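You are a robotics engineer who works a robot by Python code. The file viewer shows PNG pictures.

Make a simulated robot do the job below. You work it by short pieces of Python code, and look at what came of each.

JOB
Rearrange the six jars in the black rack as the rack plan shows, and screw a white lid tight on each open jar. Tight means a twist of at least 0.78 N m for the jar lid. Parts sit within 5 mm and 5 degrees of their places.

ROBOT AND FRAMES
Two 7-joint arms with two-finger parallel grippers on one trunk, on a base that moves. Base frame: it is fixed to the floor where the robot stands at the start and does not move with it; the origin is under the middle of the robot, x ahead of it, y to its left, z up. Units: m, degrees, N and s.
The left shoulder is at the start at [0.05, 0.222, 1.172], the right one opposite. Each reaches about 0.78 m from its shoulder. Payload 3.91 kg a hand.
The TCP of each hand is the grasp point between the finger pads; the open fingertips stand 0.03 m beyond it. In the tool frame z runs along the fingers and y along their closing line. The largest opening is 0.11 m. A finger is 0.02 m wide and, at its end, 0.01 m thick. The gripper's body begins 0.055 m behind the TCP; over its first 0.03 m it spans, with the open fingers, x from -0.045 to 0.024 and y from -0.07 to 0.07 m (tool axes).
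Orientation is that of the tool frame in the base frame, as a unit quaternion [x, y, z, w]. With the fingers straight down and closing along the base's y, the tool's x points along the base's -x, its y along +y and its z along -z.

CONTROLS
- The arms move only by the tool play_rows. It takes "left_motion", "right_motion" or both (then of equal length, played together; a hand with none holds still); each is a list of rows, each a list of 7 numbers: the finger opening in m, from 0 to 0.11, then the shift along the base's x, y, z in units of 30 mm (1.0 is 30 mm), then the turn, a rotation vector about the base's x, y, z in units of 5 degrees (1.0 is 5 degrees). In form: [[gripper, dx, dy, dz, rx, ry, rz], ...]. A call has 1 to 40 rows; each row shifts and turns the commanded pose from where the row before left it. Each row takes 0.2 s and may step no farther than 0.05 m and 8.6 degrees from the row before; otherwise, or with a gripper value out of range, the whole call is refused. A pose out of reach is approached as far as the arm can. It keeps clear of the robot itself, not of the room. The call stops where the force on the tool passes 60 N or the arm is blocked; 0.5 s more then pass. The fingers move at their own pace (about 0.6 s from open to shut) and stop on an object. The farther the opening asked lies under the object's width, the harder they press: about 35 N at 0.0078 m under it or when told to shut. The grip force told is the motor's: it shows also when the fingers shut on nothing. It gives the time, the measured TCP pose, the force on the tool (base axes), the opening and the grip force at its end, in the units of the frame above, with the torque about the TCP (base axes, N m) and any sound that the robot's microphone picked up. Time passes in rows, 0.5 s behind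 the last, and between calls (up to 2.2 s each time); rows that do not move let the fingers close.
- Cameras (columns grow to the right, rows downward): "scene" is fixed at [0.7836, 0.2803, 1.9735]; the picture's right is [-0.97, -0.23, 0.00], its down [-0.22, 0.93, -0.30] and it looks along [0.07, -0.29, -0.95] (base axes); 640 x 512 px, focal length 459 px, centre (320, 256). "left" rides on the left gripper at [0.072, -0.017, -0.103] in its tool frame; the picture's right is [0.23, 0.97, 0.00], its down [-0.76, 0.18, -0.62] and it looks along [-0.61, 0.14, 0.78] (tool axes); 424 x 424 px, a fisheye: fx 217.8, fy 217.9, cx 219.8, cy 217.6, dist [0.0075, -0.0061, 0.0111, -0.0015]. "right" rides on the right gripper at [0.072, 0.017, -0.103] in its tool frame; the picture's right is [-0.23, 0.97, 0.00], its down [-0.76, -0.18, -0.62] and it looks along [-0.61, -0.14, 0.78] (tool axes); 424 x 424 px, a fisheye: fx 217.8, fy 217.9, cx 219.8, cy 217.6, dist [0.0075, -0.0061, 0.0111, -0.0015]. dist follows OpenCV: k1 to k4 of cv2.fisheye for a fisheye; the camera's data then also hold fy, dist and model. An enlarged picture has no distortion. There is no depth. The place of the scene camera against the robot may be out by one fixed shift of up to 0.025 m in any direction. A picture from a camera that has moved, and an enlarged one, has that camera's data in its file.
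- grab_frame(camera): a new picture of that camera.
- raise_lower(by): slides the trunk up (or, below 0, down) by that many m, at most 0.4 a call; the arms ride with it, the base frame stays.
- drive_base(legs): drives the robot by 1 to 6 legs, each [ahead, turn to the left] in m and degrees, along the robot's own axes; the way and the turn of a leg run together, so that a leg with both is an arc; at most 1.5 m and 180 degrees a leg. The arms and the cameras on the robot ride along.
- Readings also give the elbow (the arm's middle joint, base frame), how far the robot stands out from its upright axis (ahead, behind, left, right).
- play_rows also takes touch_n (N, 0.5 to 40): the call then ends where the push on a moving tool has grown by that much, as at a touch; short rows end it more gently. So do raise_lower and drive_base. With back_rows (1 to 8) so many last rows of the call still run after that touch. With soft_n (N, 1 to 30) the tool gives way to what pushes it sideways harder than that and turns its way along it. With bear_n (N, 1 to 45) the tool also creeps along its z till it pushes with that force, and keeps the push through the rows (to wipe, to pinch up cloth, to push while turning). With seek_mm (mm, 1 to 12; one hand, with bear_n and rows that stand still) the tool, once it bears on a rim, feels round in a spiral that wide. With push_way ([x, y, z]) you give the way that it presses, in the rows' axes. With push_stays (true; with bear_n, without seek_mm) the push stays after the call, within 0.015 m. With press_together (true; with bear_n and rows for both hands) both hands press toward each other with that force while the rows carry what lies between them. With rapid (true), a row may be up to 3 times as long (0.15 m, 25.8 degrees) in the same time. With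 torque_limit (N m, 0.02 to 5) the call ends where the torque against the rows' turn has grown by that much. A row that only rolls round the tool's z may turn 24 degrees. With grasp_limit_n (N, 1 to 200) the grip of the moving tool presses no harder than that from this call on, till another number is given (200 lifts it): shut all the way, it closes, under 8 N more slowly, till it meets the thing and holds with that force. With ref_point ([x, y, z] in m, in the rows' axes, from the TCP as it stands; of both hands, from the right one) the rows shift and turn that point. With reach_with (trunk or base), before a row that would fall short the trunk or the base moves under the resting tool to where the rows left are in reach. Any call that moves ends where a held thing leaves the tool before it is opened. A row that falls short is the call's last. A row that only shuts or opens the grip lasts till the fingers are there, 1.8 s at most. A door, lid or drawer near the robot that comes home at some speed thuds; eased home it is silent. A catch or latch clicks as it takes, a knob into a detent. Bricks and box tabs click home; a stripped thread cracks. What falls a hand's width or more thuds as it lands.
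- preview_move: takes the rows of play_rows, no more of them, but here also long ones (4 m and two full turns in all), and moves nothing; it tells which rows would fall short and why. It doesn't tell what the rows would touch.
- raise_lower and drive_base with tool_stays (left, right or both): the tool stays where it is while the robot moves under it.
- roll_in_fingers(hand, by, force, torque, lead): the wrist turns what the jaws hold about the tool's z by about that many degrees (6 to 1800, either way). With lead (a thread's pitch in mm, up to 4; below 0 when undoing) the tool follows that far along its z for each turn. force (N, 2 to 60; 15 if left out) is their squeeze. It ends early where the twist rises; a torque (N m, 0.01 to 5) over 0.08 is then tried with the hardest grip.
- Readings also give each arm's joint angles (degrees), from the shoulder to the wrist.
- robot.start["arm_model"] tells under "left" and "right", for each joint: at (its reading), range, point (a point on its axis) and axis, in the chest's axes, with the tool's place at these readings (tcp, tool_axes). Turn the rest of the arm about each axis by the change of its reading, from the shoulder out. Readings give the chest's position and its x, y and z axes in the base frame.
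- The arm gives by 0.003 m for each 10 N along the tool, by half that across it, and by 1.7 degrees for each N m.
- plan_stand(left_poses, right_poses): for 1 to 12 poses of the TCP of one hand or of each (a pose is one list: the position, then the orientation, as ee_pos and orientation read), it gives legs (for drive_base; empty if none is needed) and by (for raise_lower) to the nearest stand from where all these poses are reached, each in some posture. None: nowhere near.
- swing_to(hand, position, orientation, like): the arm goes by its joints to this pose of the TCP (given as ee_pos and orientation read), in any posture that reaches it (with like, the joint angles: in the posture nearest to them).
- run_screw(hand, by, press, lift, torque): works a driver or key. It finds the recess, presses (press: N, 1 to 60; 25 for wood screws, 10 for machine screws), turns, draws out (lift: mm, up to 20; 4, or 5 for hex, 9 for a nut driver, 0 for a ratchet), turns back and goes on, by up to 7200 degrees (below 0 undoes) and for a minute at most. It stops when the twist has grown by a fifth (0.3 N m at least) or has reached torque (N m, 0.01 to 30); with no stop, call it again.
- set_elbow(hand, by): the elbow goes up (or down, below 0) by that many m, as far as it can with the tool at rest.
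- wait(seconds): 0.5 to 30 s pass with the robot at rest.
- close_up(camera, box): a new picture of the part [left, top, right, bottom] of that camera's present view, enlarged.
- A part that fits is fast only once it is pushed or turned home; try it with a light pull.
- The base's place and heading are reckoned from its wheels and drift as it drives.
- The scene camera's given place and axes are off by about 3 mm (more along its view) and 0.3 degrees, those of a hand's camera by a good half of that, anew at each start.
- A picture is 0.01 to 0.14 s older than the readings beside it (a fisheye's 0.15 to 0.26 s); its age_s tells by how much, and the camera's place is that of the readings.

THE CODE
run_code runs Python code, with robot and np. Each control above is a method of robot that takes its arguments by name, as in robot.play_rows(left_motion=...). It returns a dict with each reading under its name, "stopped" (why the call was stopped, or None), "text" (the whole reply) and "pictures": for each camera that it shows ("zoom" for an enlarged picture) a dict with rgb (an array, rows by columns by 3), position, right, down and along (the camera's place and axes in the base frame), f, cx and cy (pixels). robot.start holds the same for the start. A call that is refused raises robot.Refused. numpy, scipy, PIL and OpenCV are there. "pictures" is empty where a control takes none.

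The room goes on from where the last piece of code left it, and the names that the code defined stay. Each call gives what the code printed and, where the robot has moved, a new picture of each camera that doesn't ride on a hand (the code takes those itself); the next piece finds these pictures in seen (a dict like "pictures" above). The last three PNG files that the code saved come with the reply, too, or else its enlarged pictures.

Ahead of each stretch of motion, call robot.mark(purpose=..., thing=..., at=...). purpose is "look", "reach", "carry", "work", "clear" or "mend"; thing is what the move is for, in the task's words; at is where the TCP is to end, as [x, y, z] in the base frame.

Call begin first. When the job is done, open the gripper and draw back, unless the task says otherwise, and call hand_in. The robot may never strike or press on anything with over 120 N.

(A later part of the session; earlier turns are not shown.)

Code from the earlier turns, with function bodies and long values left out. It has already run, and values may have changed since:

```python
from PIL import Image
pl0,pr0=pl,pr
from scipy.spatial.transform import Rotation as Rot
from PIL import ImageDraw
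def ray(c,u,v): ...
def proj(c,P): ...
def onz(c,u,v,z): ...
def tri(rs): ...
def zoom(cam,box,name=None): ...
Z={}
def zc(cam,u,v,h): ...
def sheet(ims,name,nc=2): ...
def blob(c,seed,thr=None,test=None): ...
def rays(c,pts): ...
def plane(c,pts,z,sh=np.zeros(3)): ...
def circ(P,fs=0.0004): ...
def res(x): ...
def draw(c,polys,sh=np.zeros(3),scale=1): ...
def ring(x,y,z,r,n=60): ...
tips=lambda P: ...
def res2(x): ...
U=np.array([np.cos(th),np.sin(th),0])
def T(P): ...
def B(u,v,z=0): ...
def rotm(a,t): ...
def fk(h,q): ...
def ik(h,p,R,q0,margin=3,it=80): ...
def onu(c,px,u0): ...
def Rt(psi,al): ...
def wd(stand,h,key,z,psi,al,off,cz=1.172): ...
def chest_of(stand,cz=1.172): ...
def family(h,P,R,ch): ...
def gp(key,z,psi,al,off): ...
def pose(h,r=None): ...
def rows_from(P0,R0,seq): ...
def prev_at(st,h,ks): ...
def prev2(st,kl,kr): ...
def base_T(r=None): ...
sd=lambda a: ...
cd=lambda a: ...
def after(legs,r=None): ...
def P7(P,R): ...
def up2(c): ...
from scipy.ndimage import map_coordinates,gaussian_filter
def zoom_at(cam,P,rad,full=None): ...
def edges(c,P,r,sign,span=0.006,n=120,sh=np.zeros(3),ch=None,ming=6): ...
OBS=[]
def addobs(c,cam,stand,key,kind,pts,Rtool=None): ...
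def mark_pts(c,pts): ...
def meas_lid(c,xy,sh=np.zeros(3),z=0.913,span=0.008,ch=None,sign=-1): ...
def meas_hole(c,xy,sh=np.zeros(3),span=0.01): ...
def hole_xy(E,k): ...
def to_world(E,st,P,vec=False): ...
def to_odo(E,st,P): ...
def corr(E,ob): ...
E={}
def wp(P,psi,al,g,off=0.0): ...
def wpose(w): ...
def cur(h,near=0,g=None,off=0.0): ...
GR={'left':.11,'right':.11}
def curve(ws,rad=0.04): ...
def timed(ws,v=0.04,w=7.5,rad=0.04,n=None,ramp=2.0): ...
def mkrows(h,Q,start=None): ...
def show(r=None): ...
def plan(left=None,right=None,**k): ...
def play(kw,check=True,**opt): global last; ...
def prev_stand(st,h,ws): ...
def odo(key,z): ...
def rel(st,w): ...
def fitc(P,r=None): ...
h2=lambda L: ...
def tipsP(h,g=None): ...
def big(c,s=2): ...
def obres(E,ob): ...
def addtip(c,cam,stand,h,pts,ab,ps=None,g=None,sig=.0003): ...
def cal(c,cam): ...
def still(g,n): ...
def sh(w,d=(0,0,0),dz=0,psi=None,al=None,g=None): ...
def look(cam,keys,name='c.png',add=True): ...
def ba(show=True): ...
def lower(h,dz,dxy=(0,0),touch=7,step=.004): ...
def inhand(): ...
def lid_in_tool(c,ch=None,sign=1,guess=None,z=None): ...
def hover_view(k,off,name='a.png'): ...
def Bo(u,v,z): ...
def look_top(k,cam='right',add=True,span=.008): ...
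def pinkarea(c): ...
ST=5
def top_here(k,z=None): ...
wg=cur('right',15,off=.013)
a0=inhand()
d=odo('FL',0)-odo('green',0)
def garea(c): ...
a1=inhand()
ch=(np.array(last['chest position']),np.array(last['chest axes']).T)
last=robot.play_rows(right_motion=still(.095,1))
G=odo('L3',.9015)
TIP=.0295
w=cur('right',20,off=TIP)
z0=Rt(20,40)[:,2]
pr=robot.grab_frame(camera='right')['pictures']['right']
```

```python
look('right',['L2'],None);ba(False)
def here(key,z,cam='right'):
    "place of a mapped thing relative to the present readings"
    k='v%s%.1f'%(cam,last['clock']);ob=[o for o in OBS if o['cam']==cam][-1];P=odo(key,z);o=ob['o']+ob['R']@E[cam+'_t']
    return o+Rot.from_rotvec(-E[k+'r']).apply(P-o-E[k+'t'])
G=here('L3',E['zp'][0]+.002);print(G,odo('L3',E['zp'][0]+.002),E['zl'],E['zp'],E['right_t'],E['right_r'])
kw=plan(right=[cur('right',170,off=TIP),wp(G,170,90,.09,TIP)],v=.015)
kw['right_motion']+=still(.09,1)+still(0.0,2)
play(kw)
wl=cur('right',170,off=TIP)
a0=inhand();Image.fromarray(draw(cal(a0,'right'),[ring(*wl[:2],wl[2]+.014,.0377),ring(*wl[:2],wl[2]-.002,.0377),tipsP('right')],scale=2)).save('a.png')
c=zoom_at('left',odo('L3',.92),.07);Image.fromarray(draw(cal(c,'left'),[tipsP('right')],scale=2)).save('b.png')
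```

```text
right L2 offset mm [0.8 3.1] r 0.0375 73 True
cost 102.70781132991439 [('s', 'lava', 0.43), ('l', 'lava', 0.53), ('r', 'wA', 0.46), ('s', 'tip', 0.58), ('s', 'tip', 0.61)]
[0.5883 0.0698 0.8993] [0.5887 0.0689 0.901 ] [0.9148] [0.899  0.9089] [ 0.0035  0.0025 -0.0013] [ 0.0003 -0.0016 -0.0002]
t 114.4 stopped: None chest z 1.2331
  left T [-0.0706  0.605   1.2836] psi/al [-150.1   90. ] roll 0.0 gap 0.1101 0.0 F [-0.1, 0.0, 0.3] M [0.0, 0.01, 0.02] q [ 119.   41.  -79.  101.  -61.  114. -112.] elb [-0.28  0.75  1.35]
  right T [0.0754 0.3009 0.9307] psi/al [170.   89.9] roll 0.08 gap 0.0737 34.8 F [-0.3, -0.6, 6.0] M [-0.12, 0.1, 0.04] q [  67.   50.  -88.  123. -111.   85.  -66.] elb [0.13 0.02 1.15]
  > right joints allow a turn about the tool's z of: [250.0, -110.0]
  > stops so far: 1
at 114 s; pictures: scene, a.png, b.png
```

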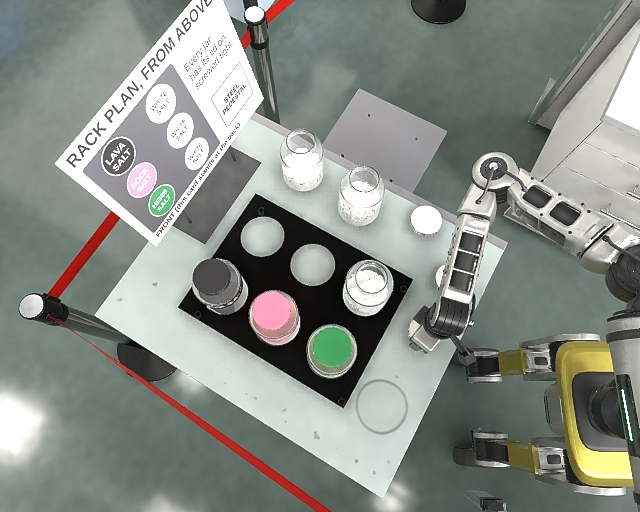

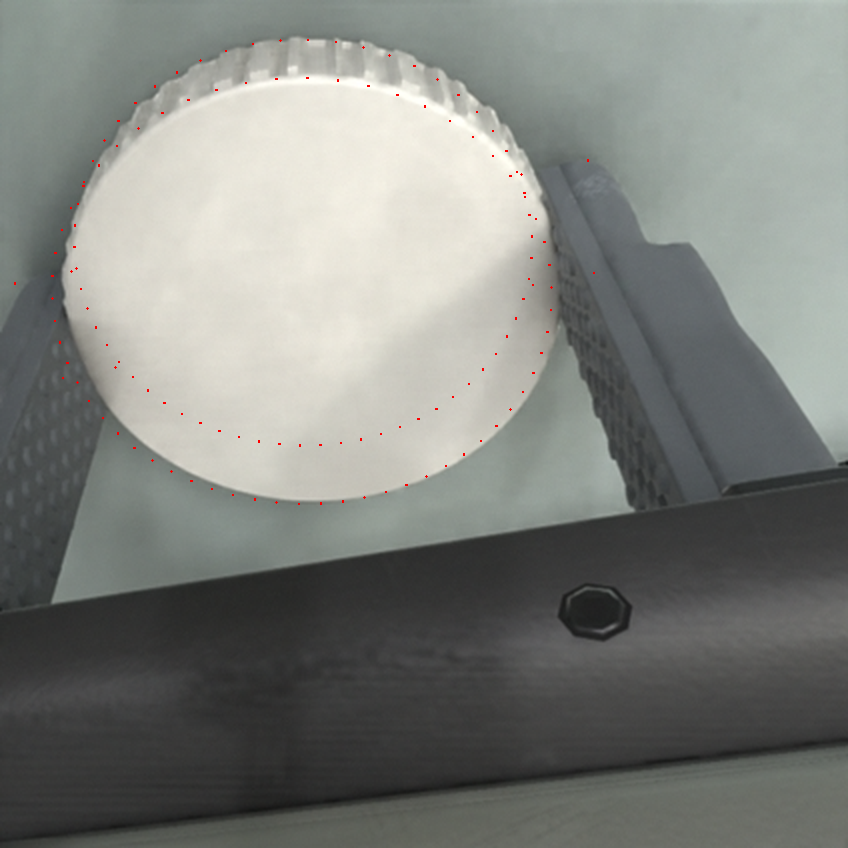

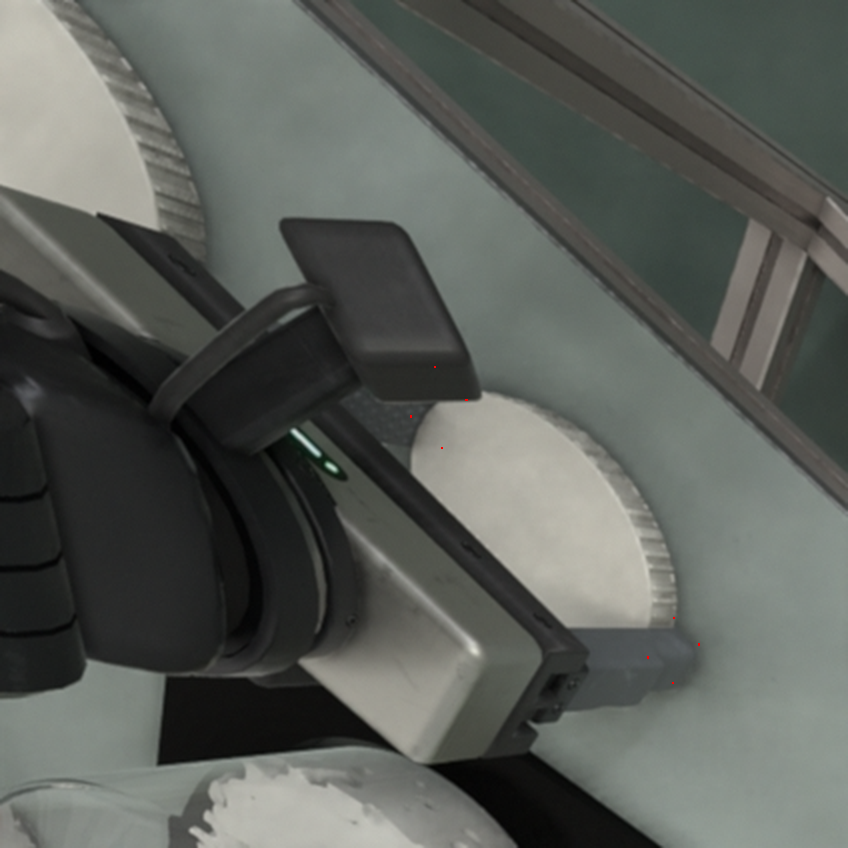

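```python
def rim_scene(guess,z=1.058,name=None):
    c=zoom_at('scene',to_world(E,ST,np.r_[guess[:2],z]),.05);cs=cal(c,'scene');g=gaussian_filter(c['rgb'].astype(float).mean(2),.8)
    def score(x):
        o=[]
        for r in(.0326,.0345,.0305):
            q=proj(cs,ring(x[0],x[1],z,r,180));o.append(map_coordinates(g,[q[:,1],q[:,0]],order=1))
        return np.clip(o[0]-np.minimum(o[1],o[2]),-50,20).mean()
    best=np.array(guess[:2])
    for st_,n in((.0008,9),(.0002,5)):
        best=min([best+np.array([i,j])*st_ for i in range(-n,n+1) for j in range(-n,n+1)],key=score)
    if name: Image.fromarray(draw(cs,[ring(*best,z,.0337)],scale=2)).save(name)
    return best,score(best)
J,sc_=rim_scene(odo('FR',0),name='c.png');print(J,odo('FR',0),sc_)
Gh=np.r_[J,.972];zh=Rt(-22,10)[:,2];Gc=np.r_[J,1.083]
robot.mark(purpose='carry',thing='white lid onto the open jar, left hand to the jar',at=(Gc+[0,0,TIP-.035]).round(3).tolist())
wr=cur('right',170,off=TIP);wlf=cur('left',-150,off=.012)
kw=plan(right=[wr,sh(wr,dz=.05),sh(wr,.025*U,dz=.195,psi=205),wp(Gc+[0,0,.012],230,90,0,TIP),wp(Gc,230,90,0,TIP)],
        left=[wlf,wp(Gh-.20*zh+[0,0,.07],-45,25,.11,.012),wp(Gh-.13*zh,-22,10,.11,.012),wp(Gh-.06*zh,-22,10,.11,.012)],v=.04,w=8.3,rad=.035,ramp=3)
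print(len(kw['left_motion']));play(kw)
pl=robot.grab_frame(camera='left')['pictures']['left'];pr=robot.grab_frame(camera='right')['pictures']['right']
jar=lambda J:[ring(*J,1.058,.0337),ring(*J,1.013,.0513),ring(*J,.91,.0513)]
sheet([draw(cal(pl,'left'),jar(J),scale=2),draw(cal(pr,'right'),jar(J),scale=2)],'b.png')
```

```text
[0.7432 0.013 ] [0.7422 0.0126 0.    ] -46.11240490536697
23
t 119.4 stopped: None chest z 1.2298
  left T [0.1766 0.3199 0.9845] psi/al [-22.1   9.9] roll -0.09 gap 0.1101 0.1 F [0.4, 0.1, 0.8] M [0.0, 0.01, 0.01] q [  83.   -4. -125.   90.  -27.  -50.  -53.] elb [-0.1   0.61  1.18]
  right T [0.2405 0.2938 1.1099] psi/al [-130.2   90. ] roll 0.11 gap 0.0737 35.1 F [0.8, 0.8, -0.1] M [-0.02, 0.01, -0.02] q [  90.   49.  -78.   92.  -89.  102. -157.] elb [0.14 0.03 1.24]
  > left joints allow a turn about the tool's z of: [140.0, -220.0]
  > right joints allow a turn about the tool's z of: [330.0, -10.0]
  > stops so far: 1
at 119 s; pictures: scene, c.png, b.png
```

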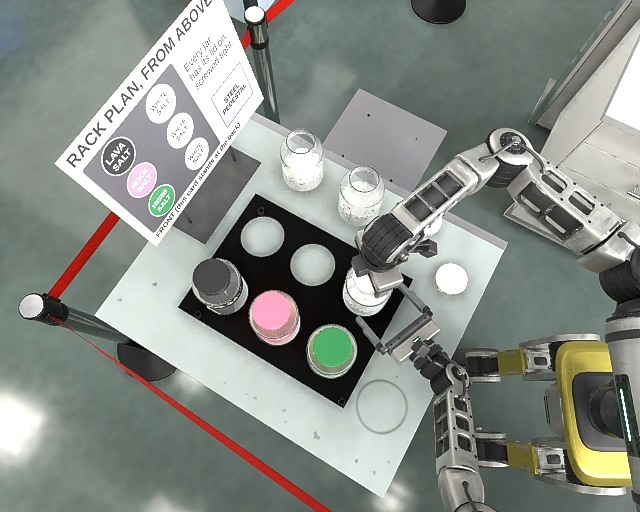

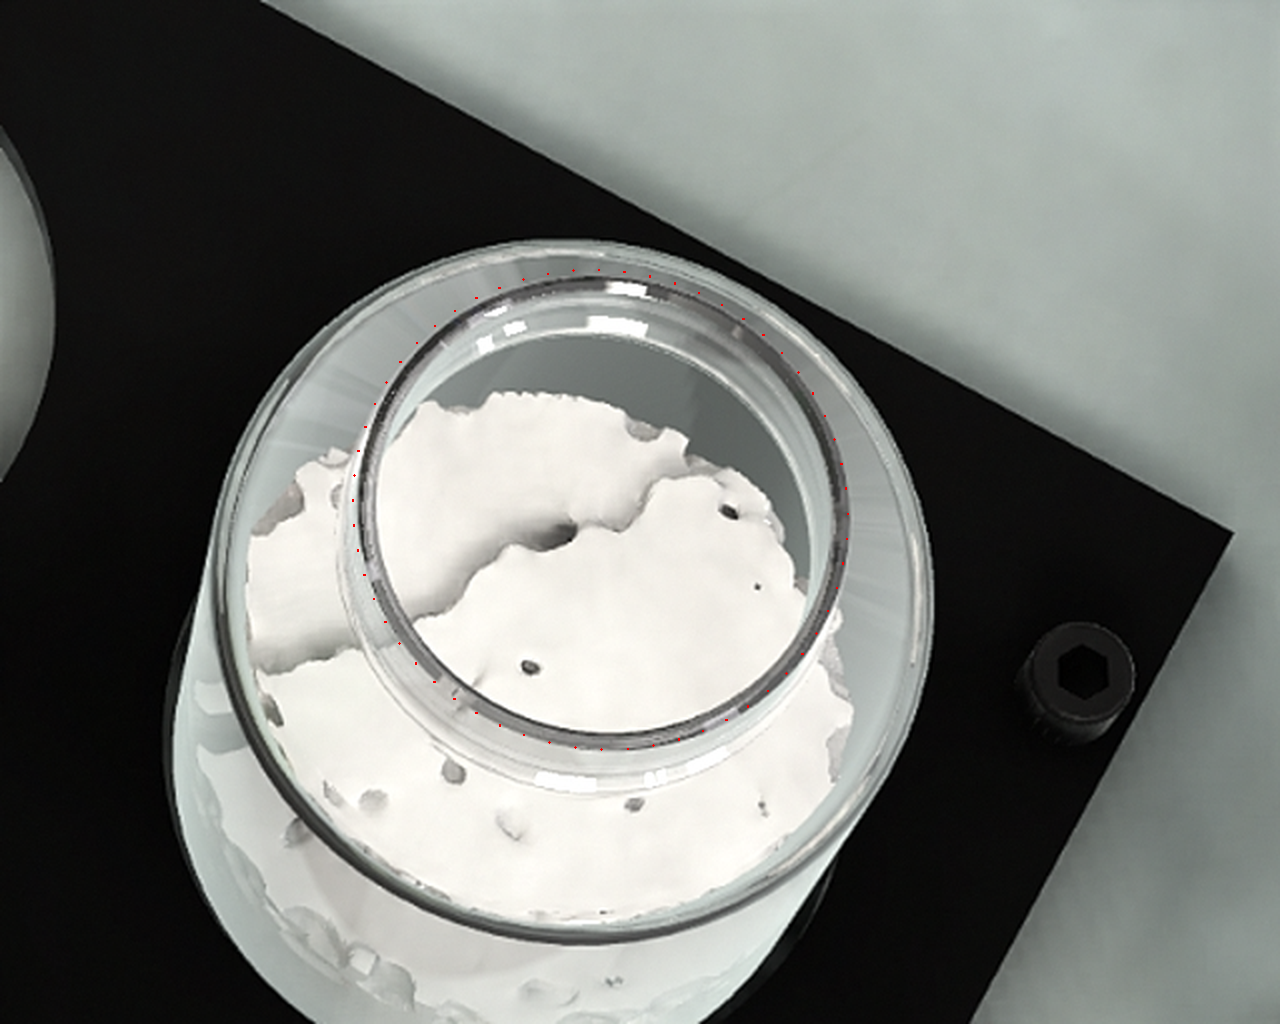

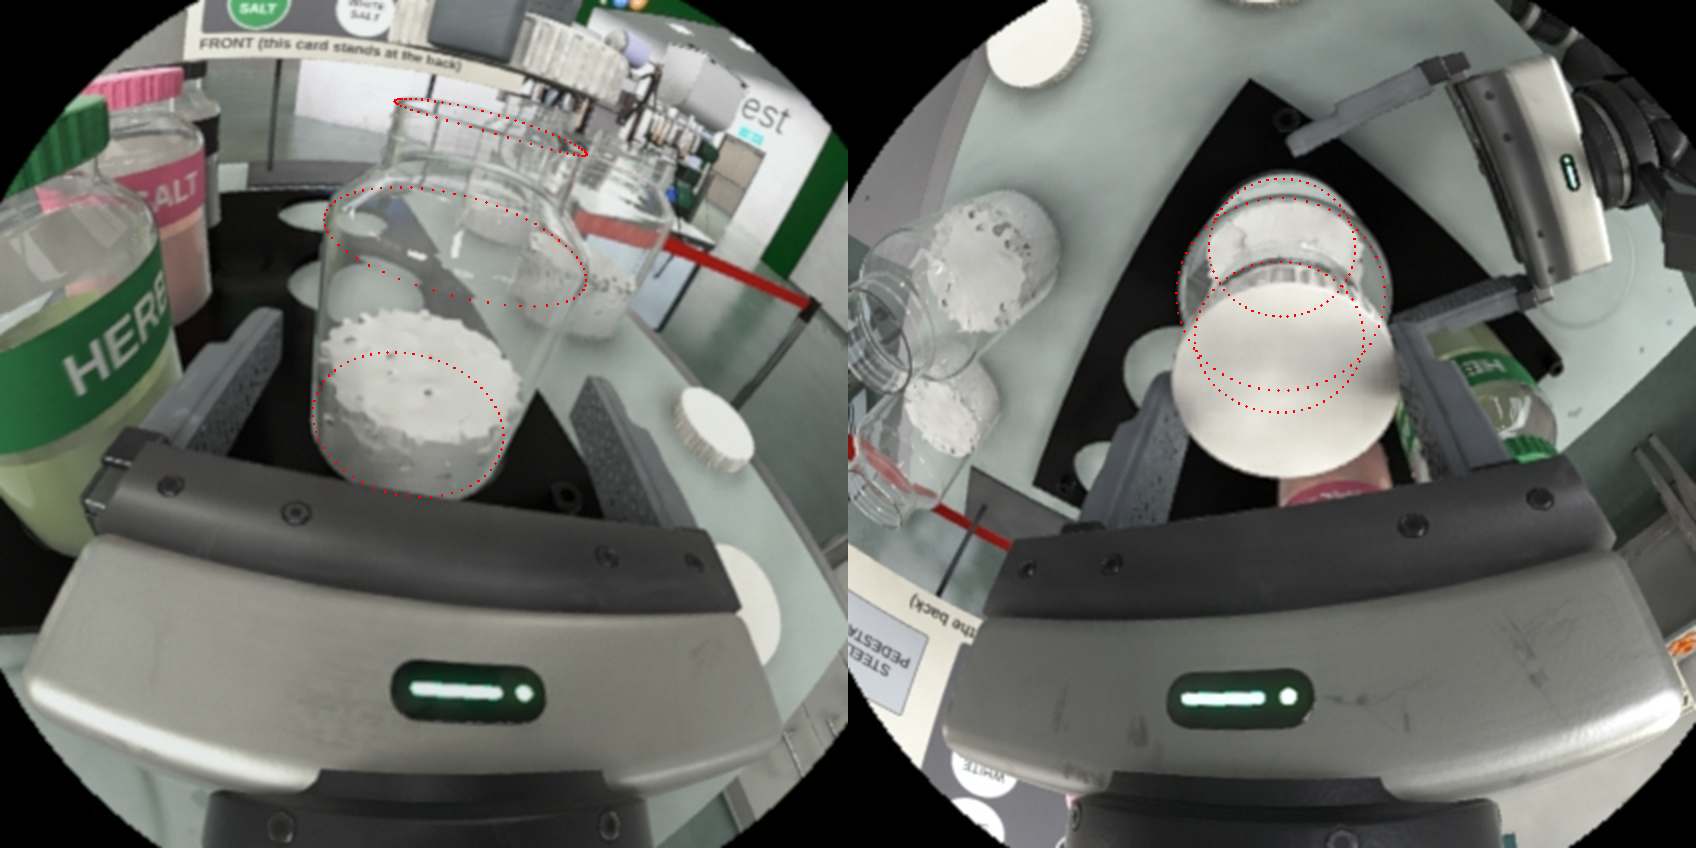

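```python
c=zoom('left',[140,40,310,250]);Z['l']=c;c2=zoom('right',[150,70,290,200]);Z['r']=c2
sheet([draw(cal(c,'left'),jar(J)+[tipsP('left')],scale=2),draw(cal(c2,'right'),jar(J)+[tipsP('left')],scale=2)],'a.png')
c=zoom('scene',[335,265,425,345]);Z['s']=c;Image.fromarray(draw(cal(c,'scene'),jar(J)+[tipsP('left')],scale=2)).save('b.png')
P,R=pose('left');print('jar in left tool frame',R.T@(Gh-P))
```

```text
jar in left tool frame [-0.0005  0.0001  0.0703]
at 119 s; pictures: a.png, b.png
```

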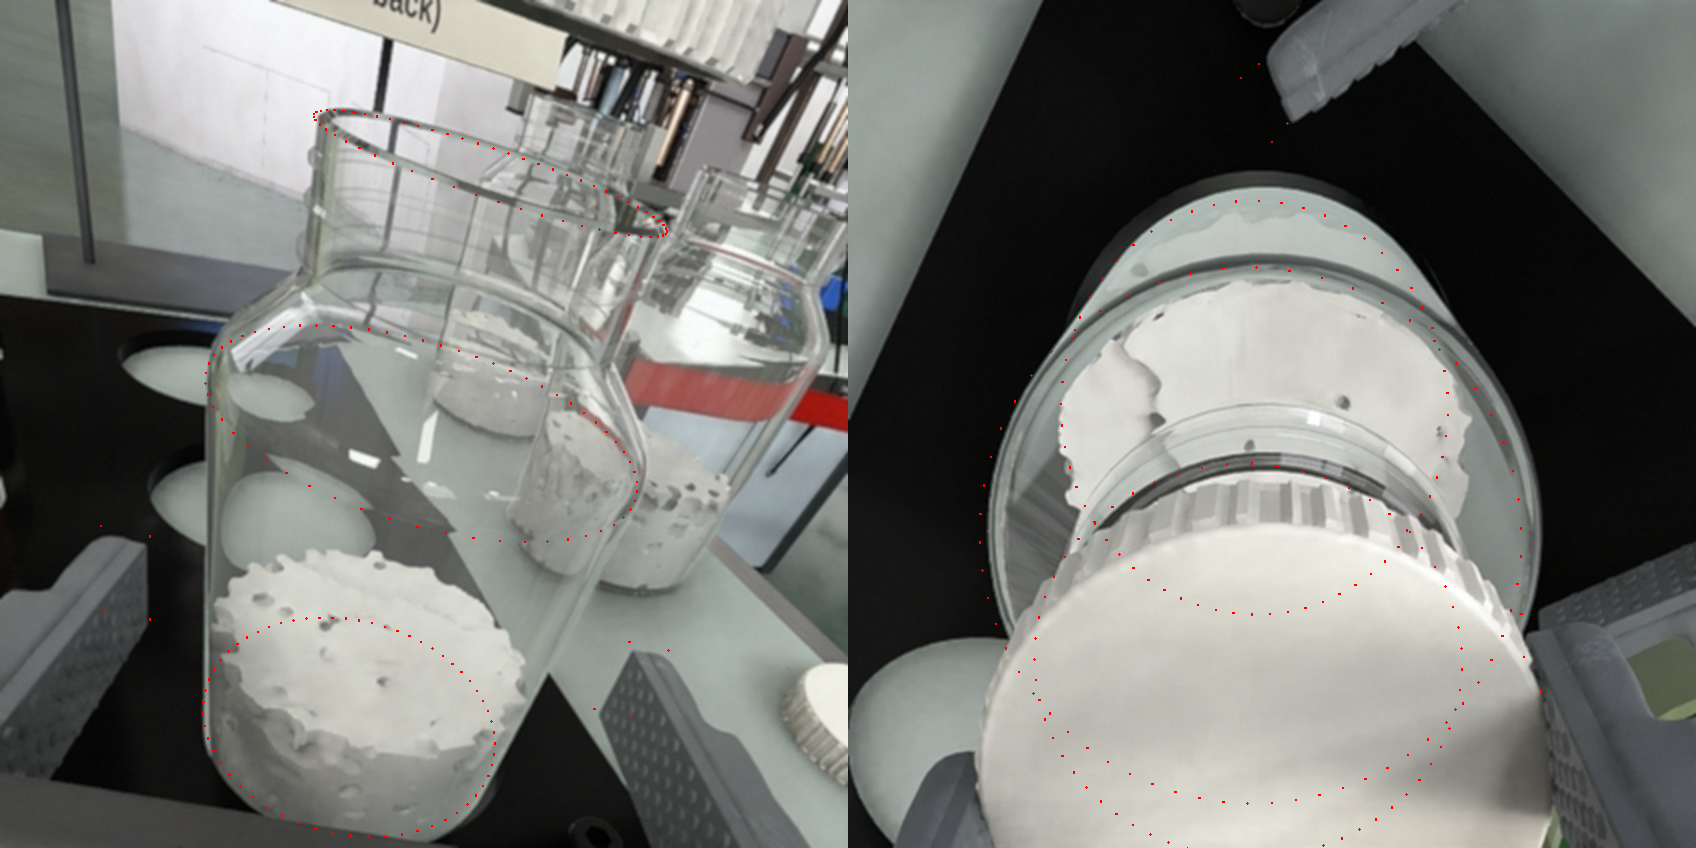

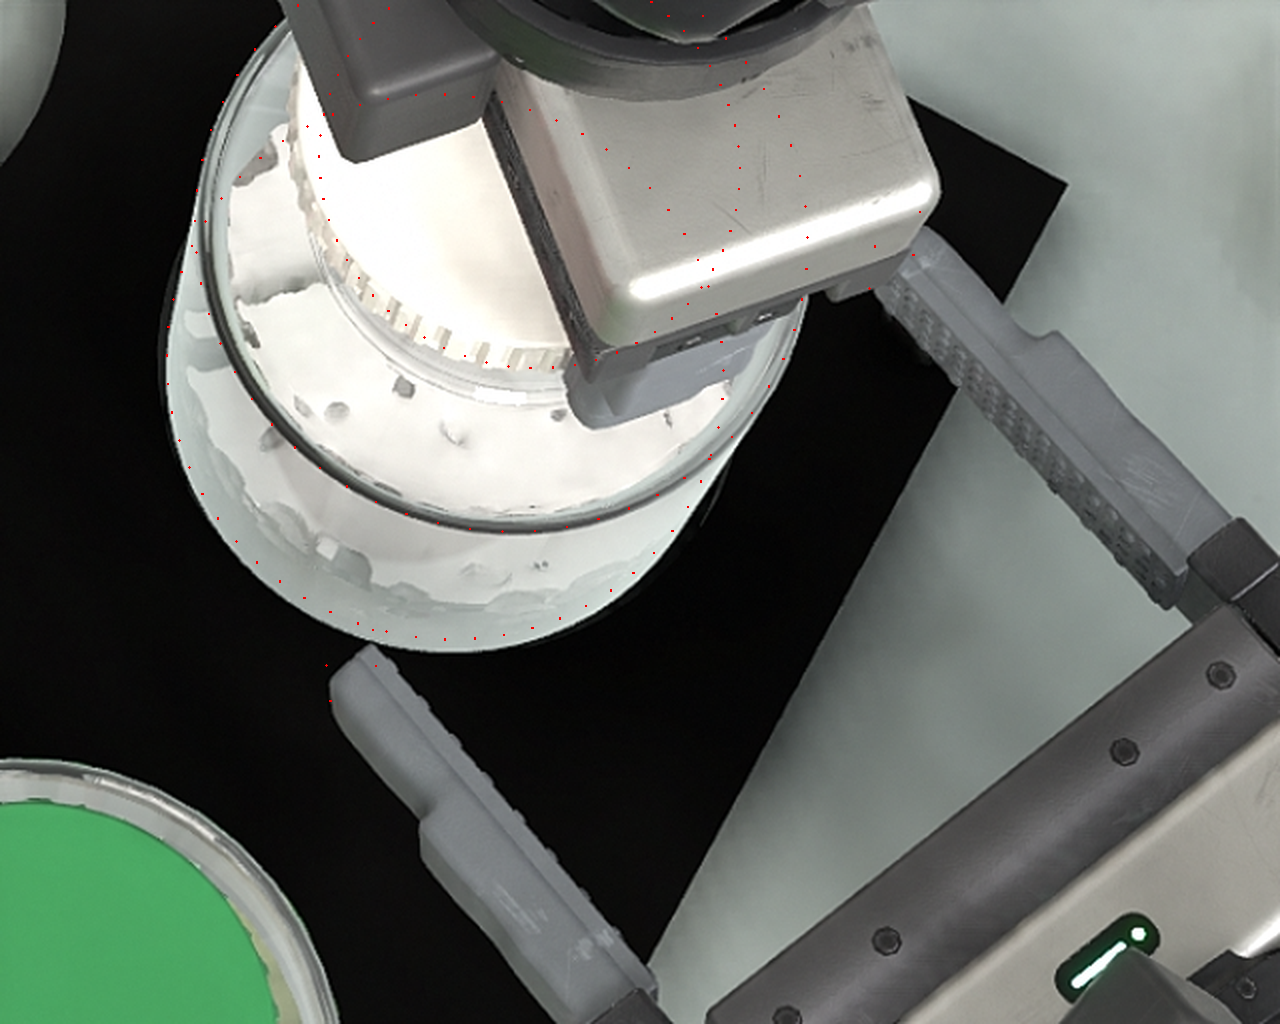

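```python
r=robot.grab_frame(camera='left');print([k for k in r])
MOUNT={}
for h,c0 in(('left',pl0),('right',pr0)):
    sg=-1 if h=='left' else 1
    A=np.array([[-sg*.2289,.9735,0],[-.7595,-sg*.1786,-.6255],[-.6088,-sg*.1431,.7803]]).T
    MOUNT[h]=(np.array([.072,sg*.017,-.103]),A)
    c=robot.grab_frame(camera=h)['pictures'][h];P,R=pose(h);print(h,R.T@(c['position']-P),(R.T@np.array([c['right'],c['down'],c['along']]).T).T.round(4).tolist())
    P,R=pose(h,robot.start);print(h,R.T@(c0['position']-P),(R.T@np.array([c0['right'],c0['down'],c0['along']]).T).T.round(4).tolist())
robot.mark(purpose='reach',thing='open white salt jar, to hold it',at=(Gh-.012*zh).round(3).tolist())
wlf=cur('left',-22,off=.012);yl=Rt(-22,10)[:,1]
kw=plan(left=[wlf,wp(Gh+.0005*yl,-22,10,.11,.012)],v=.018)
kw['left_motion']+=still(.11,1)+still(0.0,2)
play(kw)
pl=robot.grab_frame(camera='left')['pictures']['left']
c2=zoom('right',[150,70,290,250]);Z['r']=c2
sheet([draw(cal(pl,'left'),jar(J)+[tipsP('left')],scale=2),draw(cal(c2,'right'),jar(J)+[tipsP('right')],scale=2)],'a.png')
c=zoom('scene',[335,255,425,335]);Z['s']=c;Image.fromarray(draw(cal(c,'scene'),jar(J)+[tipsP('left')],scale=2)).save('b.png')
```

```text
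['stopped', 'text', 'taken', 'pictures']
left [ 0.0724 -0.0164 -0.1052] [[0.2285, 0.9735, -0.0004], [-0.7607, 0.1783, -0.6242], [-0.6077, 0.143, 0.7812]]
left [ 0.0719 -0.0172 -0.1027] [[0.2293, 0.9734, 0.0008], [-0.7607, 0.1797, -0.6238], [-0.6073, 0.1425, 0.7816]]
right [ 0.0717  0.0178 -0.1023] [[-0.2259, 0.9741, -0.0029], [-0.7607, -0.1783, -0.6241], [-0.6085, -0.1387, 0.7814]]
right [ 0.0715  0.0177 -0.102 ] [[-0.2285, 0.9735, -0.0034], [-0.7612, -0.1809, -0.6228], [-0.6069, -0.1396, 0.7824]]
t 121.8 stopped: None chest z 1.2346
  left T [0.2286 0.2975 0.9767] psi/al [-21.9  10. ] roll 0.19 gap 0.1018 35.5 F [-1.3, 0.4, 1.1] M [0.15, 0.2, 0.03] q [  76.  -11. -121.   72.  -29.  -39.  -53.] elb [-0.09  0.57  1.15]
  right T [0.2405 0.2938 1.1097] psi/al [-130.2   90. ] roll 0.11 gap 0.0737 35.4 F [-0.5, -0.6, -0.7] M [0.04, 0.03, 0.02] q [  90.   49.  -78.   92.  -89.  102. -157.] elb [0.14 0.03 1.24]
  > left joints allow a turn about the tool's z of: [140.0, -190.0]
  > stops so far: 1
at 122 s; pictures: scene, a.png, b.png
```

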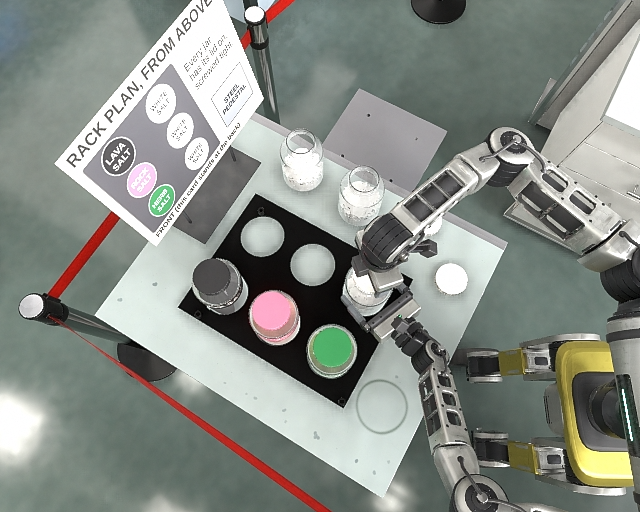

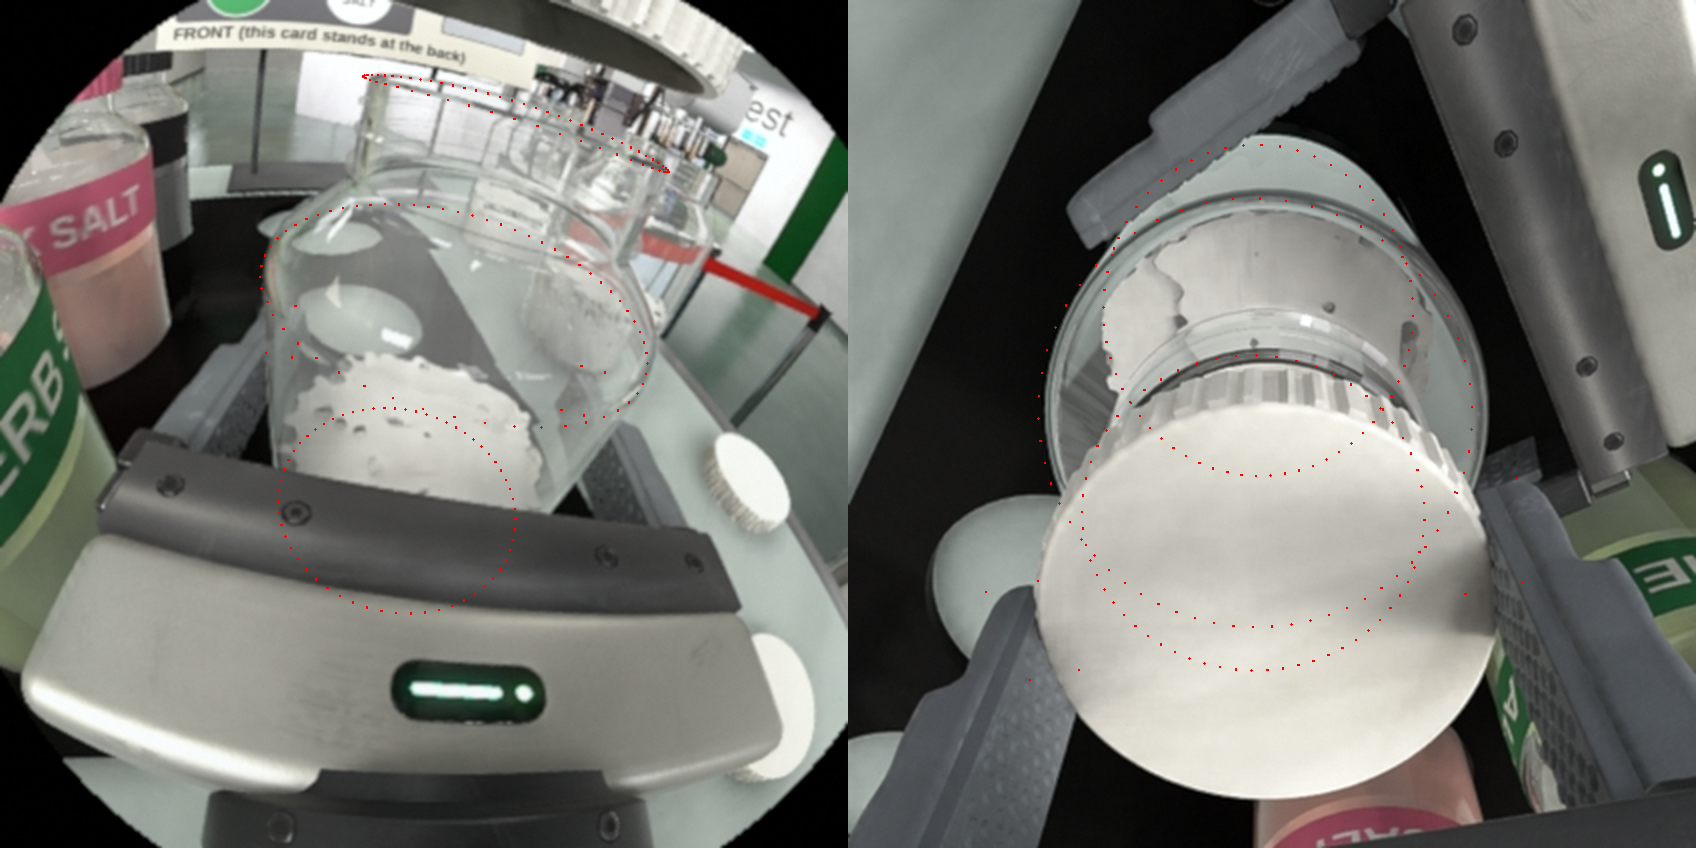

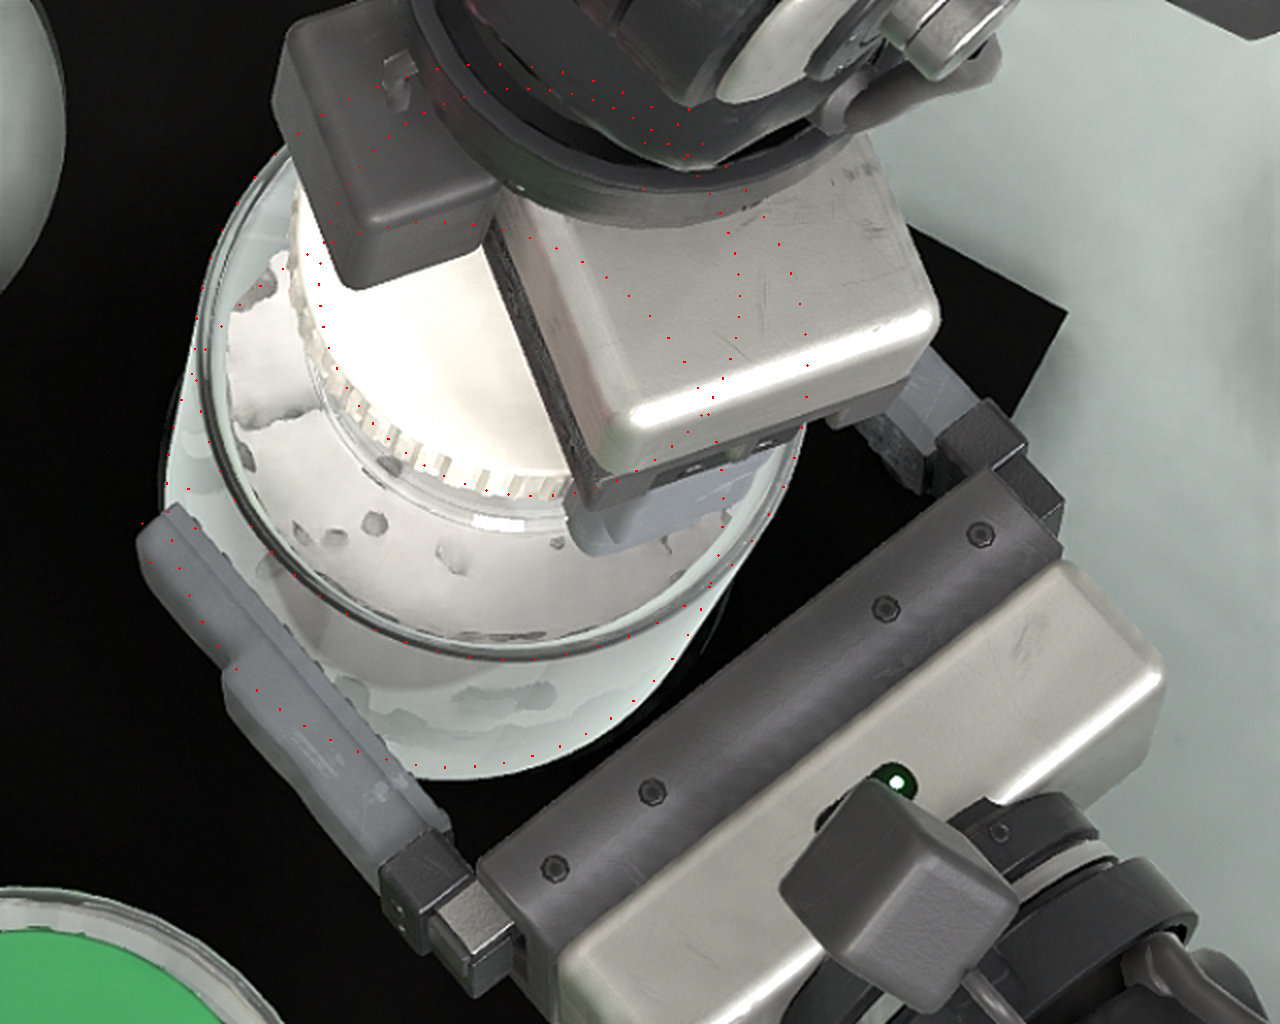

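```python
def circle3d(c,P,r,sign,spans=(.005,.0015),tol=.0003,mask=None,ming=8):
    P=np.array(P,float)
    for sp in spans:
        pts=edges(c,P,r,sign,sp,n=240,ming=ming)
        if mask is not None: pts=pts[mask(pts)]
        x,inl=circ(plane(c,pts,P[2]),tol);P[:2]=x[:2]
    return P,x[2],pts[inl]
def lid_vs_jar(J,name='a.png'):
    c=cal(zoom('right',[150,70,290,250]),'right');w=cur('right',230,off=TIP)
    L,rl,p1=circle3d(c,w[:3]+[0,0,.0145],.0375,-1)
    outside=lambda pts:np.linalg.norm(plane(c,pts,L[2])[:,:2]-L[:2],axis=1)>.042
    S,rs,p2=circle3d(c,np.r_[J,1.013],.0513,-1,mask=outside,spans=(.004,.001))
    o=c['position'];L2=o+(L-o)*.0376/rl;S2=o+(S-o)*.0513/rs
    print('tool',w[:3],'lid',L,rl,L2,len(p1),'\nshoulder',S,rs,S2,len(p2),'\njar-lid mm',(S-L)[:2]*1000,(S2-L2)[:2]*1000)
    return c,L,S,np.vstack([p1,p2])
c,L,S,pp=lid_vs_jar(J)
cl=cal(zoom('left',[165,0,385,125]),'left');Z['l']=cl;w=cur('right',230,off=TIP)
im=Image.fromarray(big(c));d=ImageDraw.Draw(im)
for a in pp*2+.5:d.ellipse([a[0]-1,a[1]-1,a[0]+1,a[1]+1],fill=(255,0,0))
sheet([np.array(im),draw(cl,[ring(*J,1.058,.0335),ring(*J,w[2]-.0015,.0377)],scale=2)],'a.png')
```

```text
tool [0.7431 0.0131 1.0802] lid [0.7423 0.0156 1.0947] 0.037661344100158305 [0.7422 0.0156 1.0949] 181 
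shoulder [0.743  0.0156 1.013 ] 0.05223278500151385 [0.7417 0.0152 1.0166] 99 
jar-lid mm [0.7133 0.0241] [-0.4904 -0.4013]
at 122 s; pictures: a.png
```

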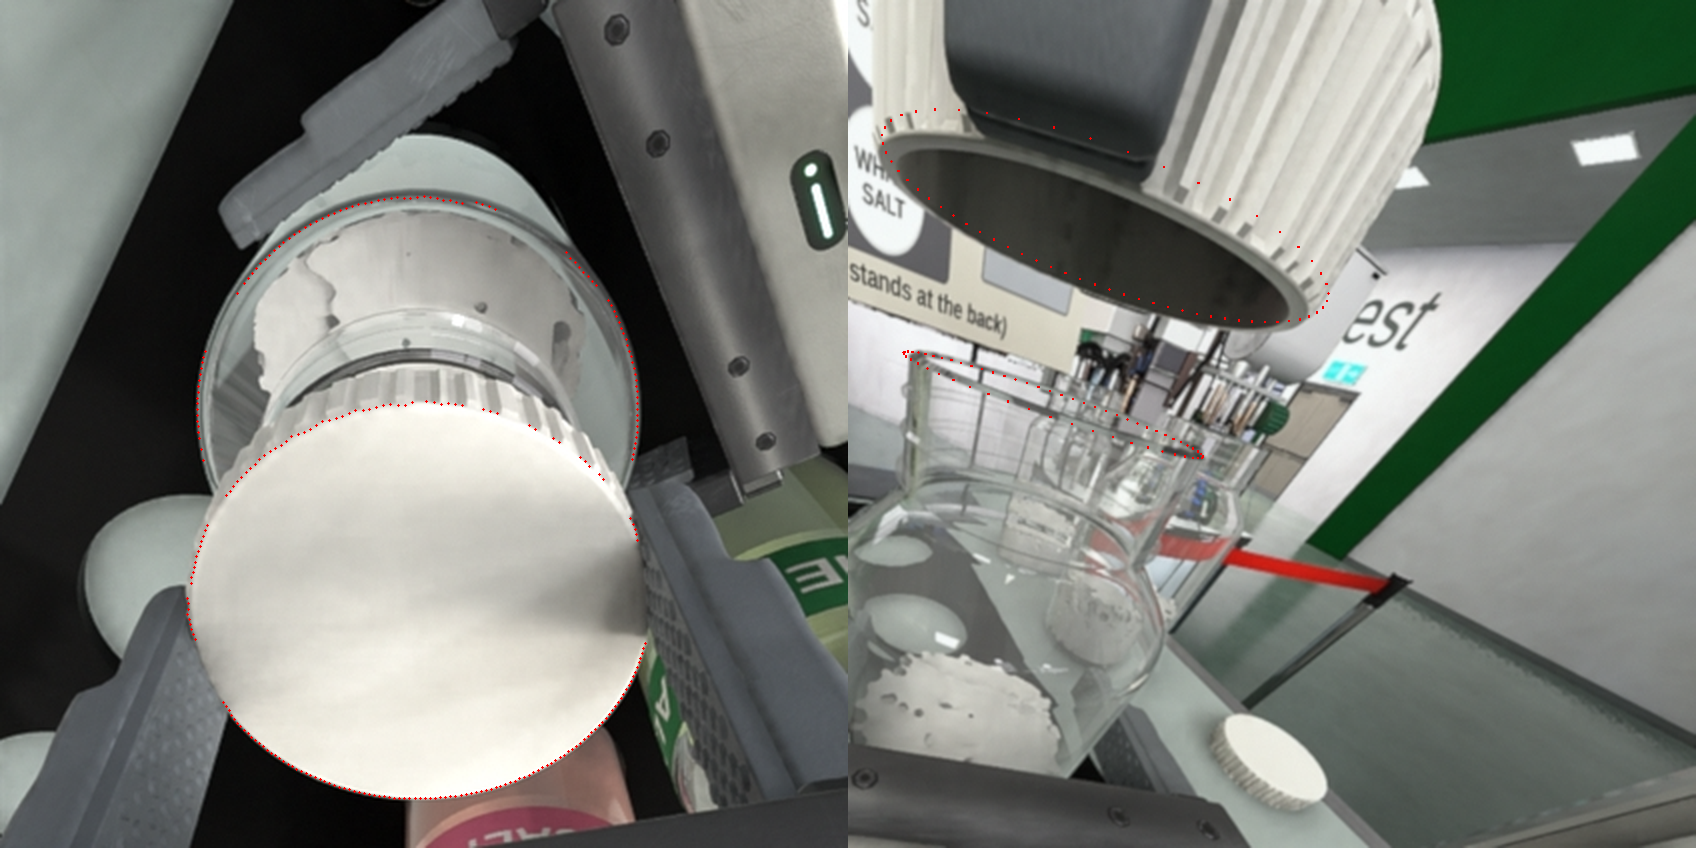

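```python
robot.mark(purpose='carry',thing='white lid onto the open jar',at=[float(J[0].round(3)),float(J[1].round(3)),1.08])
lower('right',.034,(-.0005,-.0005),touch=4)
print('tips z',cur('right',230,off=TIP)[2])
cl=cal(zoom('left',[165,0,385,125]),'left')
Image.fromarray(draw(cl,[ring(*J,1.058,.0335),ring(*J,1.0463,.0377)],scale=2)).save('a.png')
```

```text
t 124.2 stopped: stopped in row 9 (right hand): the force on the tool changed by as much as was asked; the commanded pose now lies on the row's line, as far along as the tool got chest z 1.2346
  left T [0.2287 0.2972 0.976 ] psi/al [-21.8   9.9] roll 0.16 gap 0.1018 34.3 F [-0.3, 1.3, 0.3] M [0.06, 0.0, 0.09] q [  76.  -11. -121.   72.  -29.  -39.  -53.] elb [-0.09  0.57  1.15]
  right T [0.2384 0.2925 1.081 ] psi/al [-130.2   89.9] roll 0.03 gap 0.0737 35.1 F [0.9, -1.3, 0.3] M [-0.13, 0.03, 0.01] q [  87.   50.  -79.   93.  -91.   99. -157.] elb [0.14 0.03 1.23]
  > right joints allow a turn about the tool's z of: [330.0, -10.0]
  > stops so far: 1
  > stopped in row 9 (right hand): the force on the tool changed by as much as was asked; the commanded pose now lies on the row's line, as far along as the tool got
tips z 1.0515000589668606
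at 124 s; pictures: scene, a.png
```

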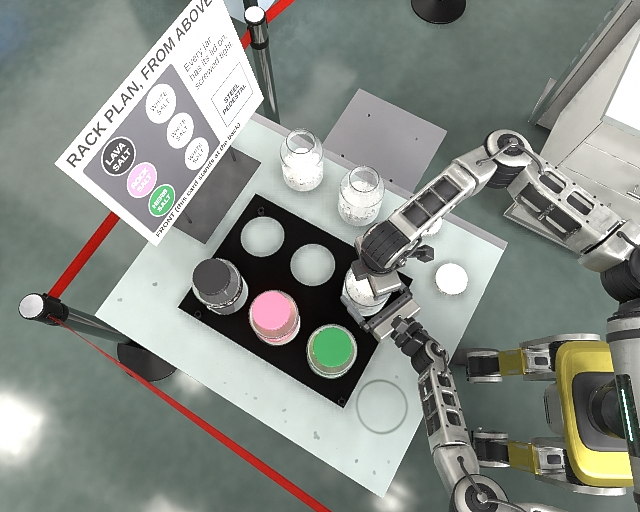

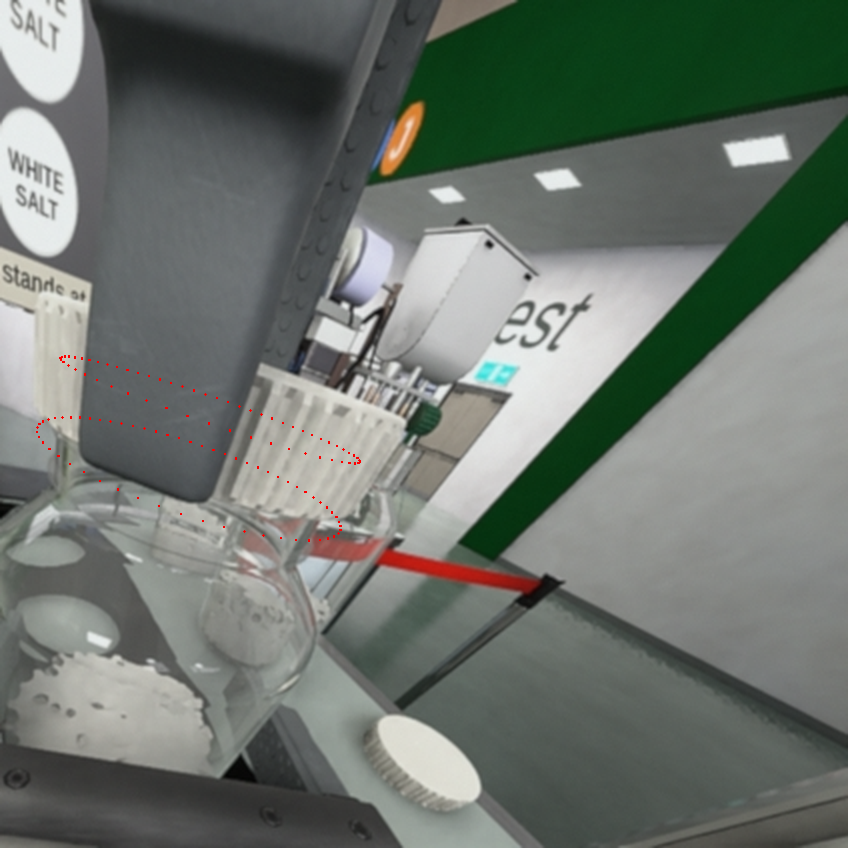

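```python
robot.mark(purpose='work',thing='white lid, screw it tight',at=[float(J[0].round(3)),float(J[1].round(3)),1.077])
def turn(degs,g=0.0): return [[g,0,0,0,0,0,-d/5] for d in degs]
rows=turn([6]+[12]*17+[8]+[5]*20)
play({'right_motion':rows},bear_n=6,torque_limit=.4)
print(cur('right',0,off=TIP))
cl=cal(zoom('left',[150,10,350,140]),'left')
Image.fromarray(draw(cl,[ring(*J,1.062,.0377),ring(*J,1.0463,.0377)],scale=2)).save('a.png')
```

```text
t 132.4 stopped: None chest z 1.2347
  left T [0.2287 0.2972 0.976 ] psi/al [-21.9  10. ] roll 0.19 gap 0.1018 35.3 F [0.5, 0.6, 0.0] M [0.01, 0.05, -0.08] q [  76.  -11. -121.   72.  -29.  -39.  -53.] elb [-0.09  0.57  1.15]
  right T [0.2402 0.2926 1.0767] psi/al [-87.6  90.1] roll 0.09 gap 0.0737 35.0 F [-0.5, -0.1, 5.7] M [-0.04, 0.1, 0.05] q [ 80.  49. -69.  93. -96. 103. 160.] elb [0.14 0.03 1.2 ]
  > right joints allow a turn about the tool's z of: [10.0, -330.0]
  > stops so far: 1
[  0.7425   0.012    1.0472 -87.5929  90.0699   0.       0.0295]
at 132 s; pictures: scene, a.png
```

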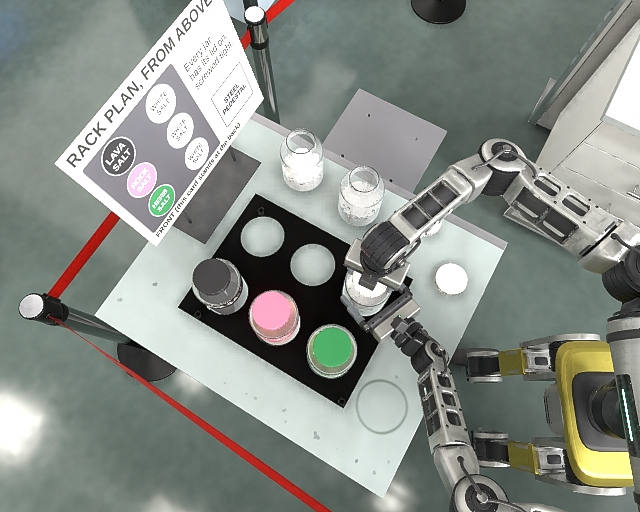

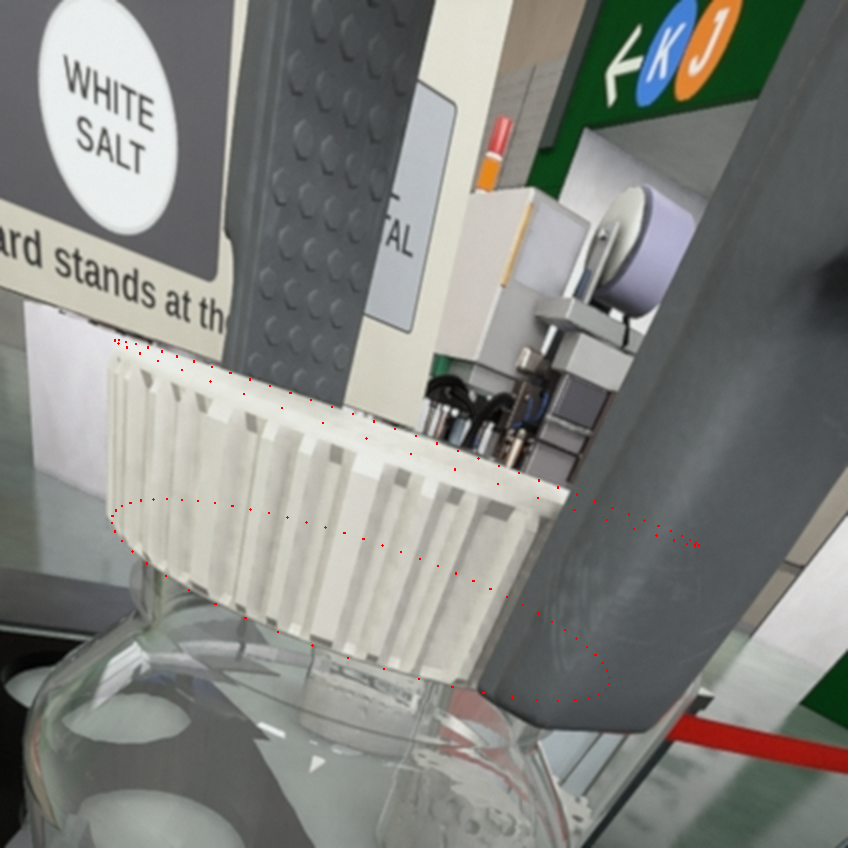

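```python
def regrip(back,dz):
    n=int(np.ceil(back/22))+1;pr_=np.ones(n);pr_[[0,-1]]=.5;pr_*=back/pr_.sum()
    rows=still(.088,1)+turn(-pr_,.088)
    rows[-1][6]=7/5;rows[-1][3]=dz/.03;rows.insert(-1,[.088,0,0,0,0,0,(pr_[-1]-7)/5])
    return rows
back=150
rows=still(.088,1)+[[.088,0,0,-.003/.03,0,0,8/5]]+turn([-134/6]*6,.088)+[[.088,0,0,-.003/.03,0,0,8/5]]+still(.088,1)+still(0.0,2)
play({'right_motion':rows});print(cur('right',0,off=TIP))
assert .072<last['right_finger_gap']<.078 and not last['stopped']
play({'right_motion':turn([4]*35)},bear_n=4,torque_limit=.4)
print(cur('right',0,off=TIP))
```

```text
t 136.1 stopped: None chest z 1.2347
  left T [0.2288 0.2971 0.976 ] psi/al [-21.8   9.8] roll 0.11 gap 0.1018 34.7 F [-0.7, 0.3, 0.2] M [-0.04, -0.08, -0.01] q [  76.  -11. -121.   72.  -29.  -39.  -53.] elb [-0.1   0.56  1.15]
  right T [0.2398 0.293  1.0687] psi/al [62.1 90.4] roll 0.34 gap 0.0738 34.6 F [0.3, -0.1, -0.7] M [-0.02, -0.03, -0.03] q [ 81.  49. -72.  94. -96. 101.  11.] elb [0.14 0.03 1.2 ]
  > right joints allow a turn about the tool's z of: [160.0, -180.0]
  > stops so far: 1
[ 0.7422  0.0122  1.0392 62.1235 90.387   0.      0.0295]
t 138.1 stopped: stopped in row 7 (right hand): the torque grew by the amount asked; the commanded pose is now the measured one chest z 1.2346
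  left T [0.2287 0.2971 0.976 ] psi/al [-21.8   9.8] roll 0.11 gap 0.1018 35.1 F [-0.7, -0.5, -0.3] M [0.05, 0.06, 0.44] q [  76.  -11. -121.   72.  -29.  -39.  -53.] elb [-0.1   0.56  1.15]
  right T [0.2397 0.2931 1.0684] psi/al [39.1 90.2] roll 0.43 gap 0.0738 34.6 F [-0.1, 1.5, -0.6] M [0.03, 0.05, -0.35] q [ 80.  49. -71.  93. -96. 102.  34.] elb [0.14 0.03 1.2 ]
  > right joints allow a turn about the tool's z of: [140.0, -200.0]
  > stops so far: 1
  > stopped in row 7 (right hand): the torque grew by the amount asked; the commanded pose is now the measured one
[ 0.7421  0.0124  1.0389 39.1016 90.1995  0.      0.0295]
at 138 s; pictures: scene
```

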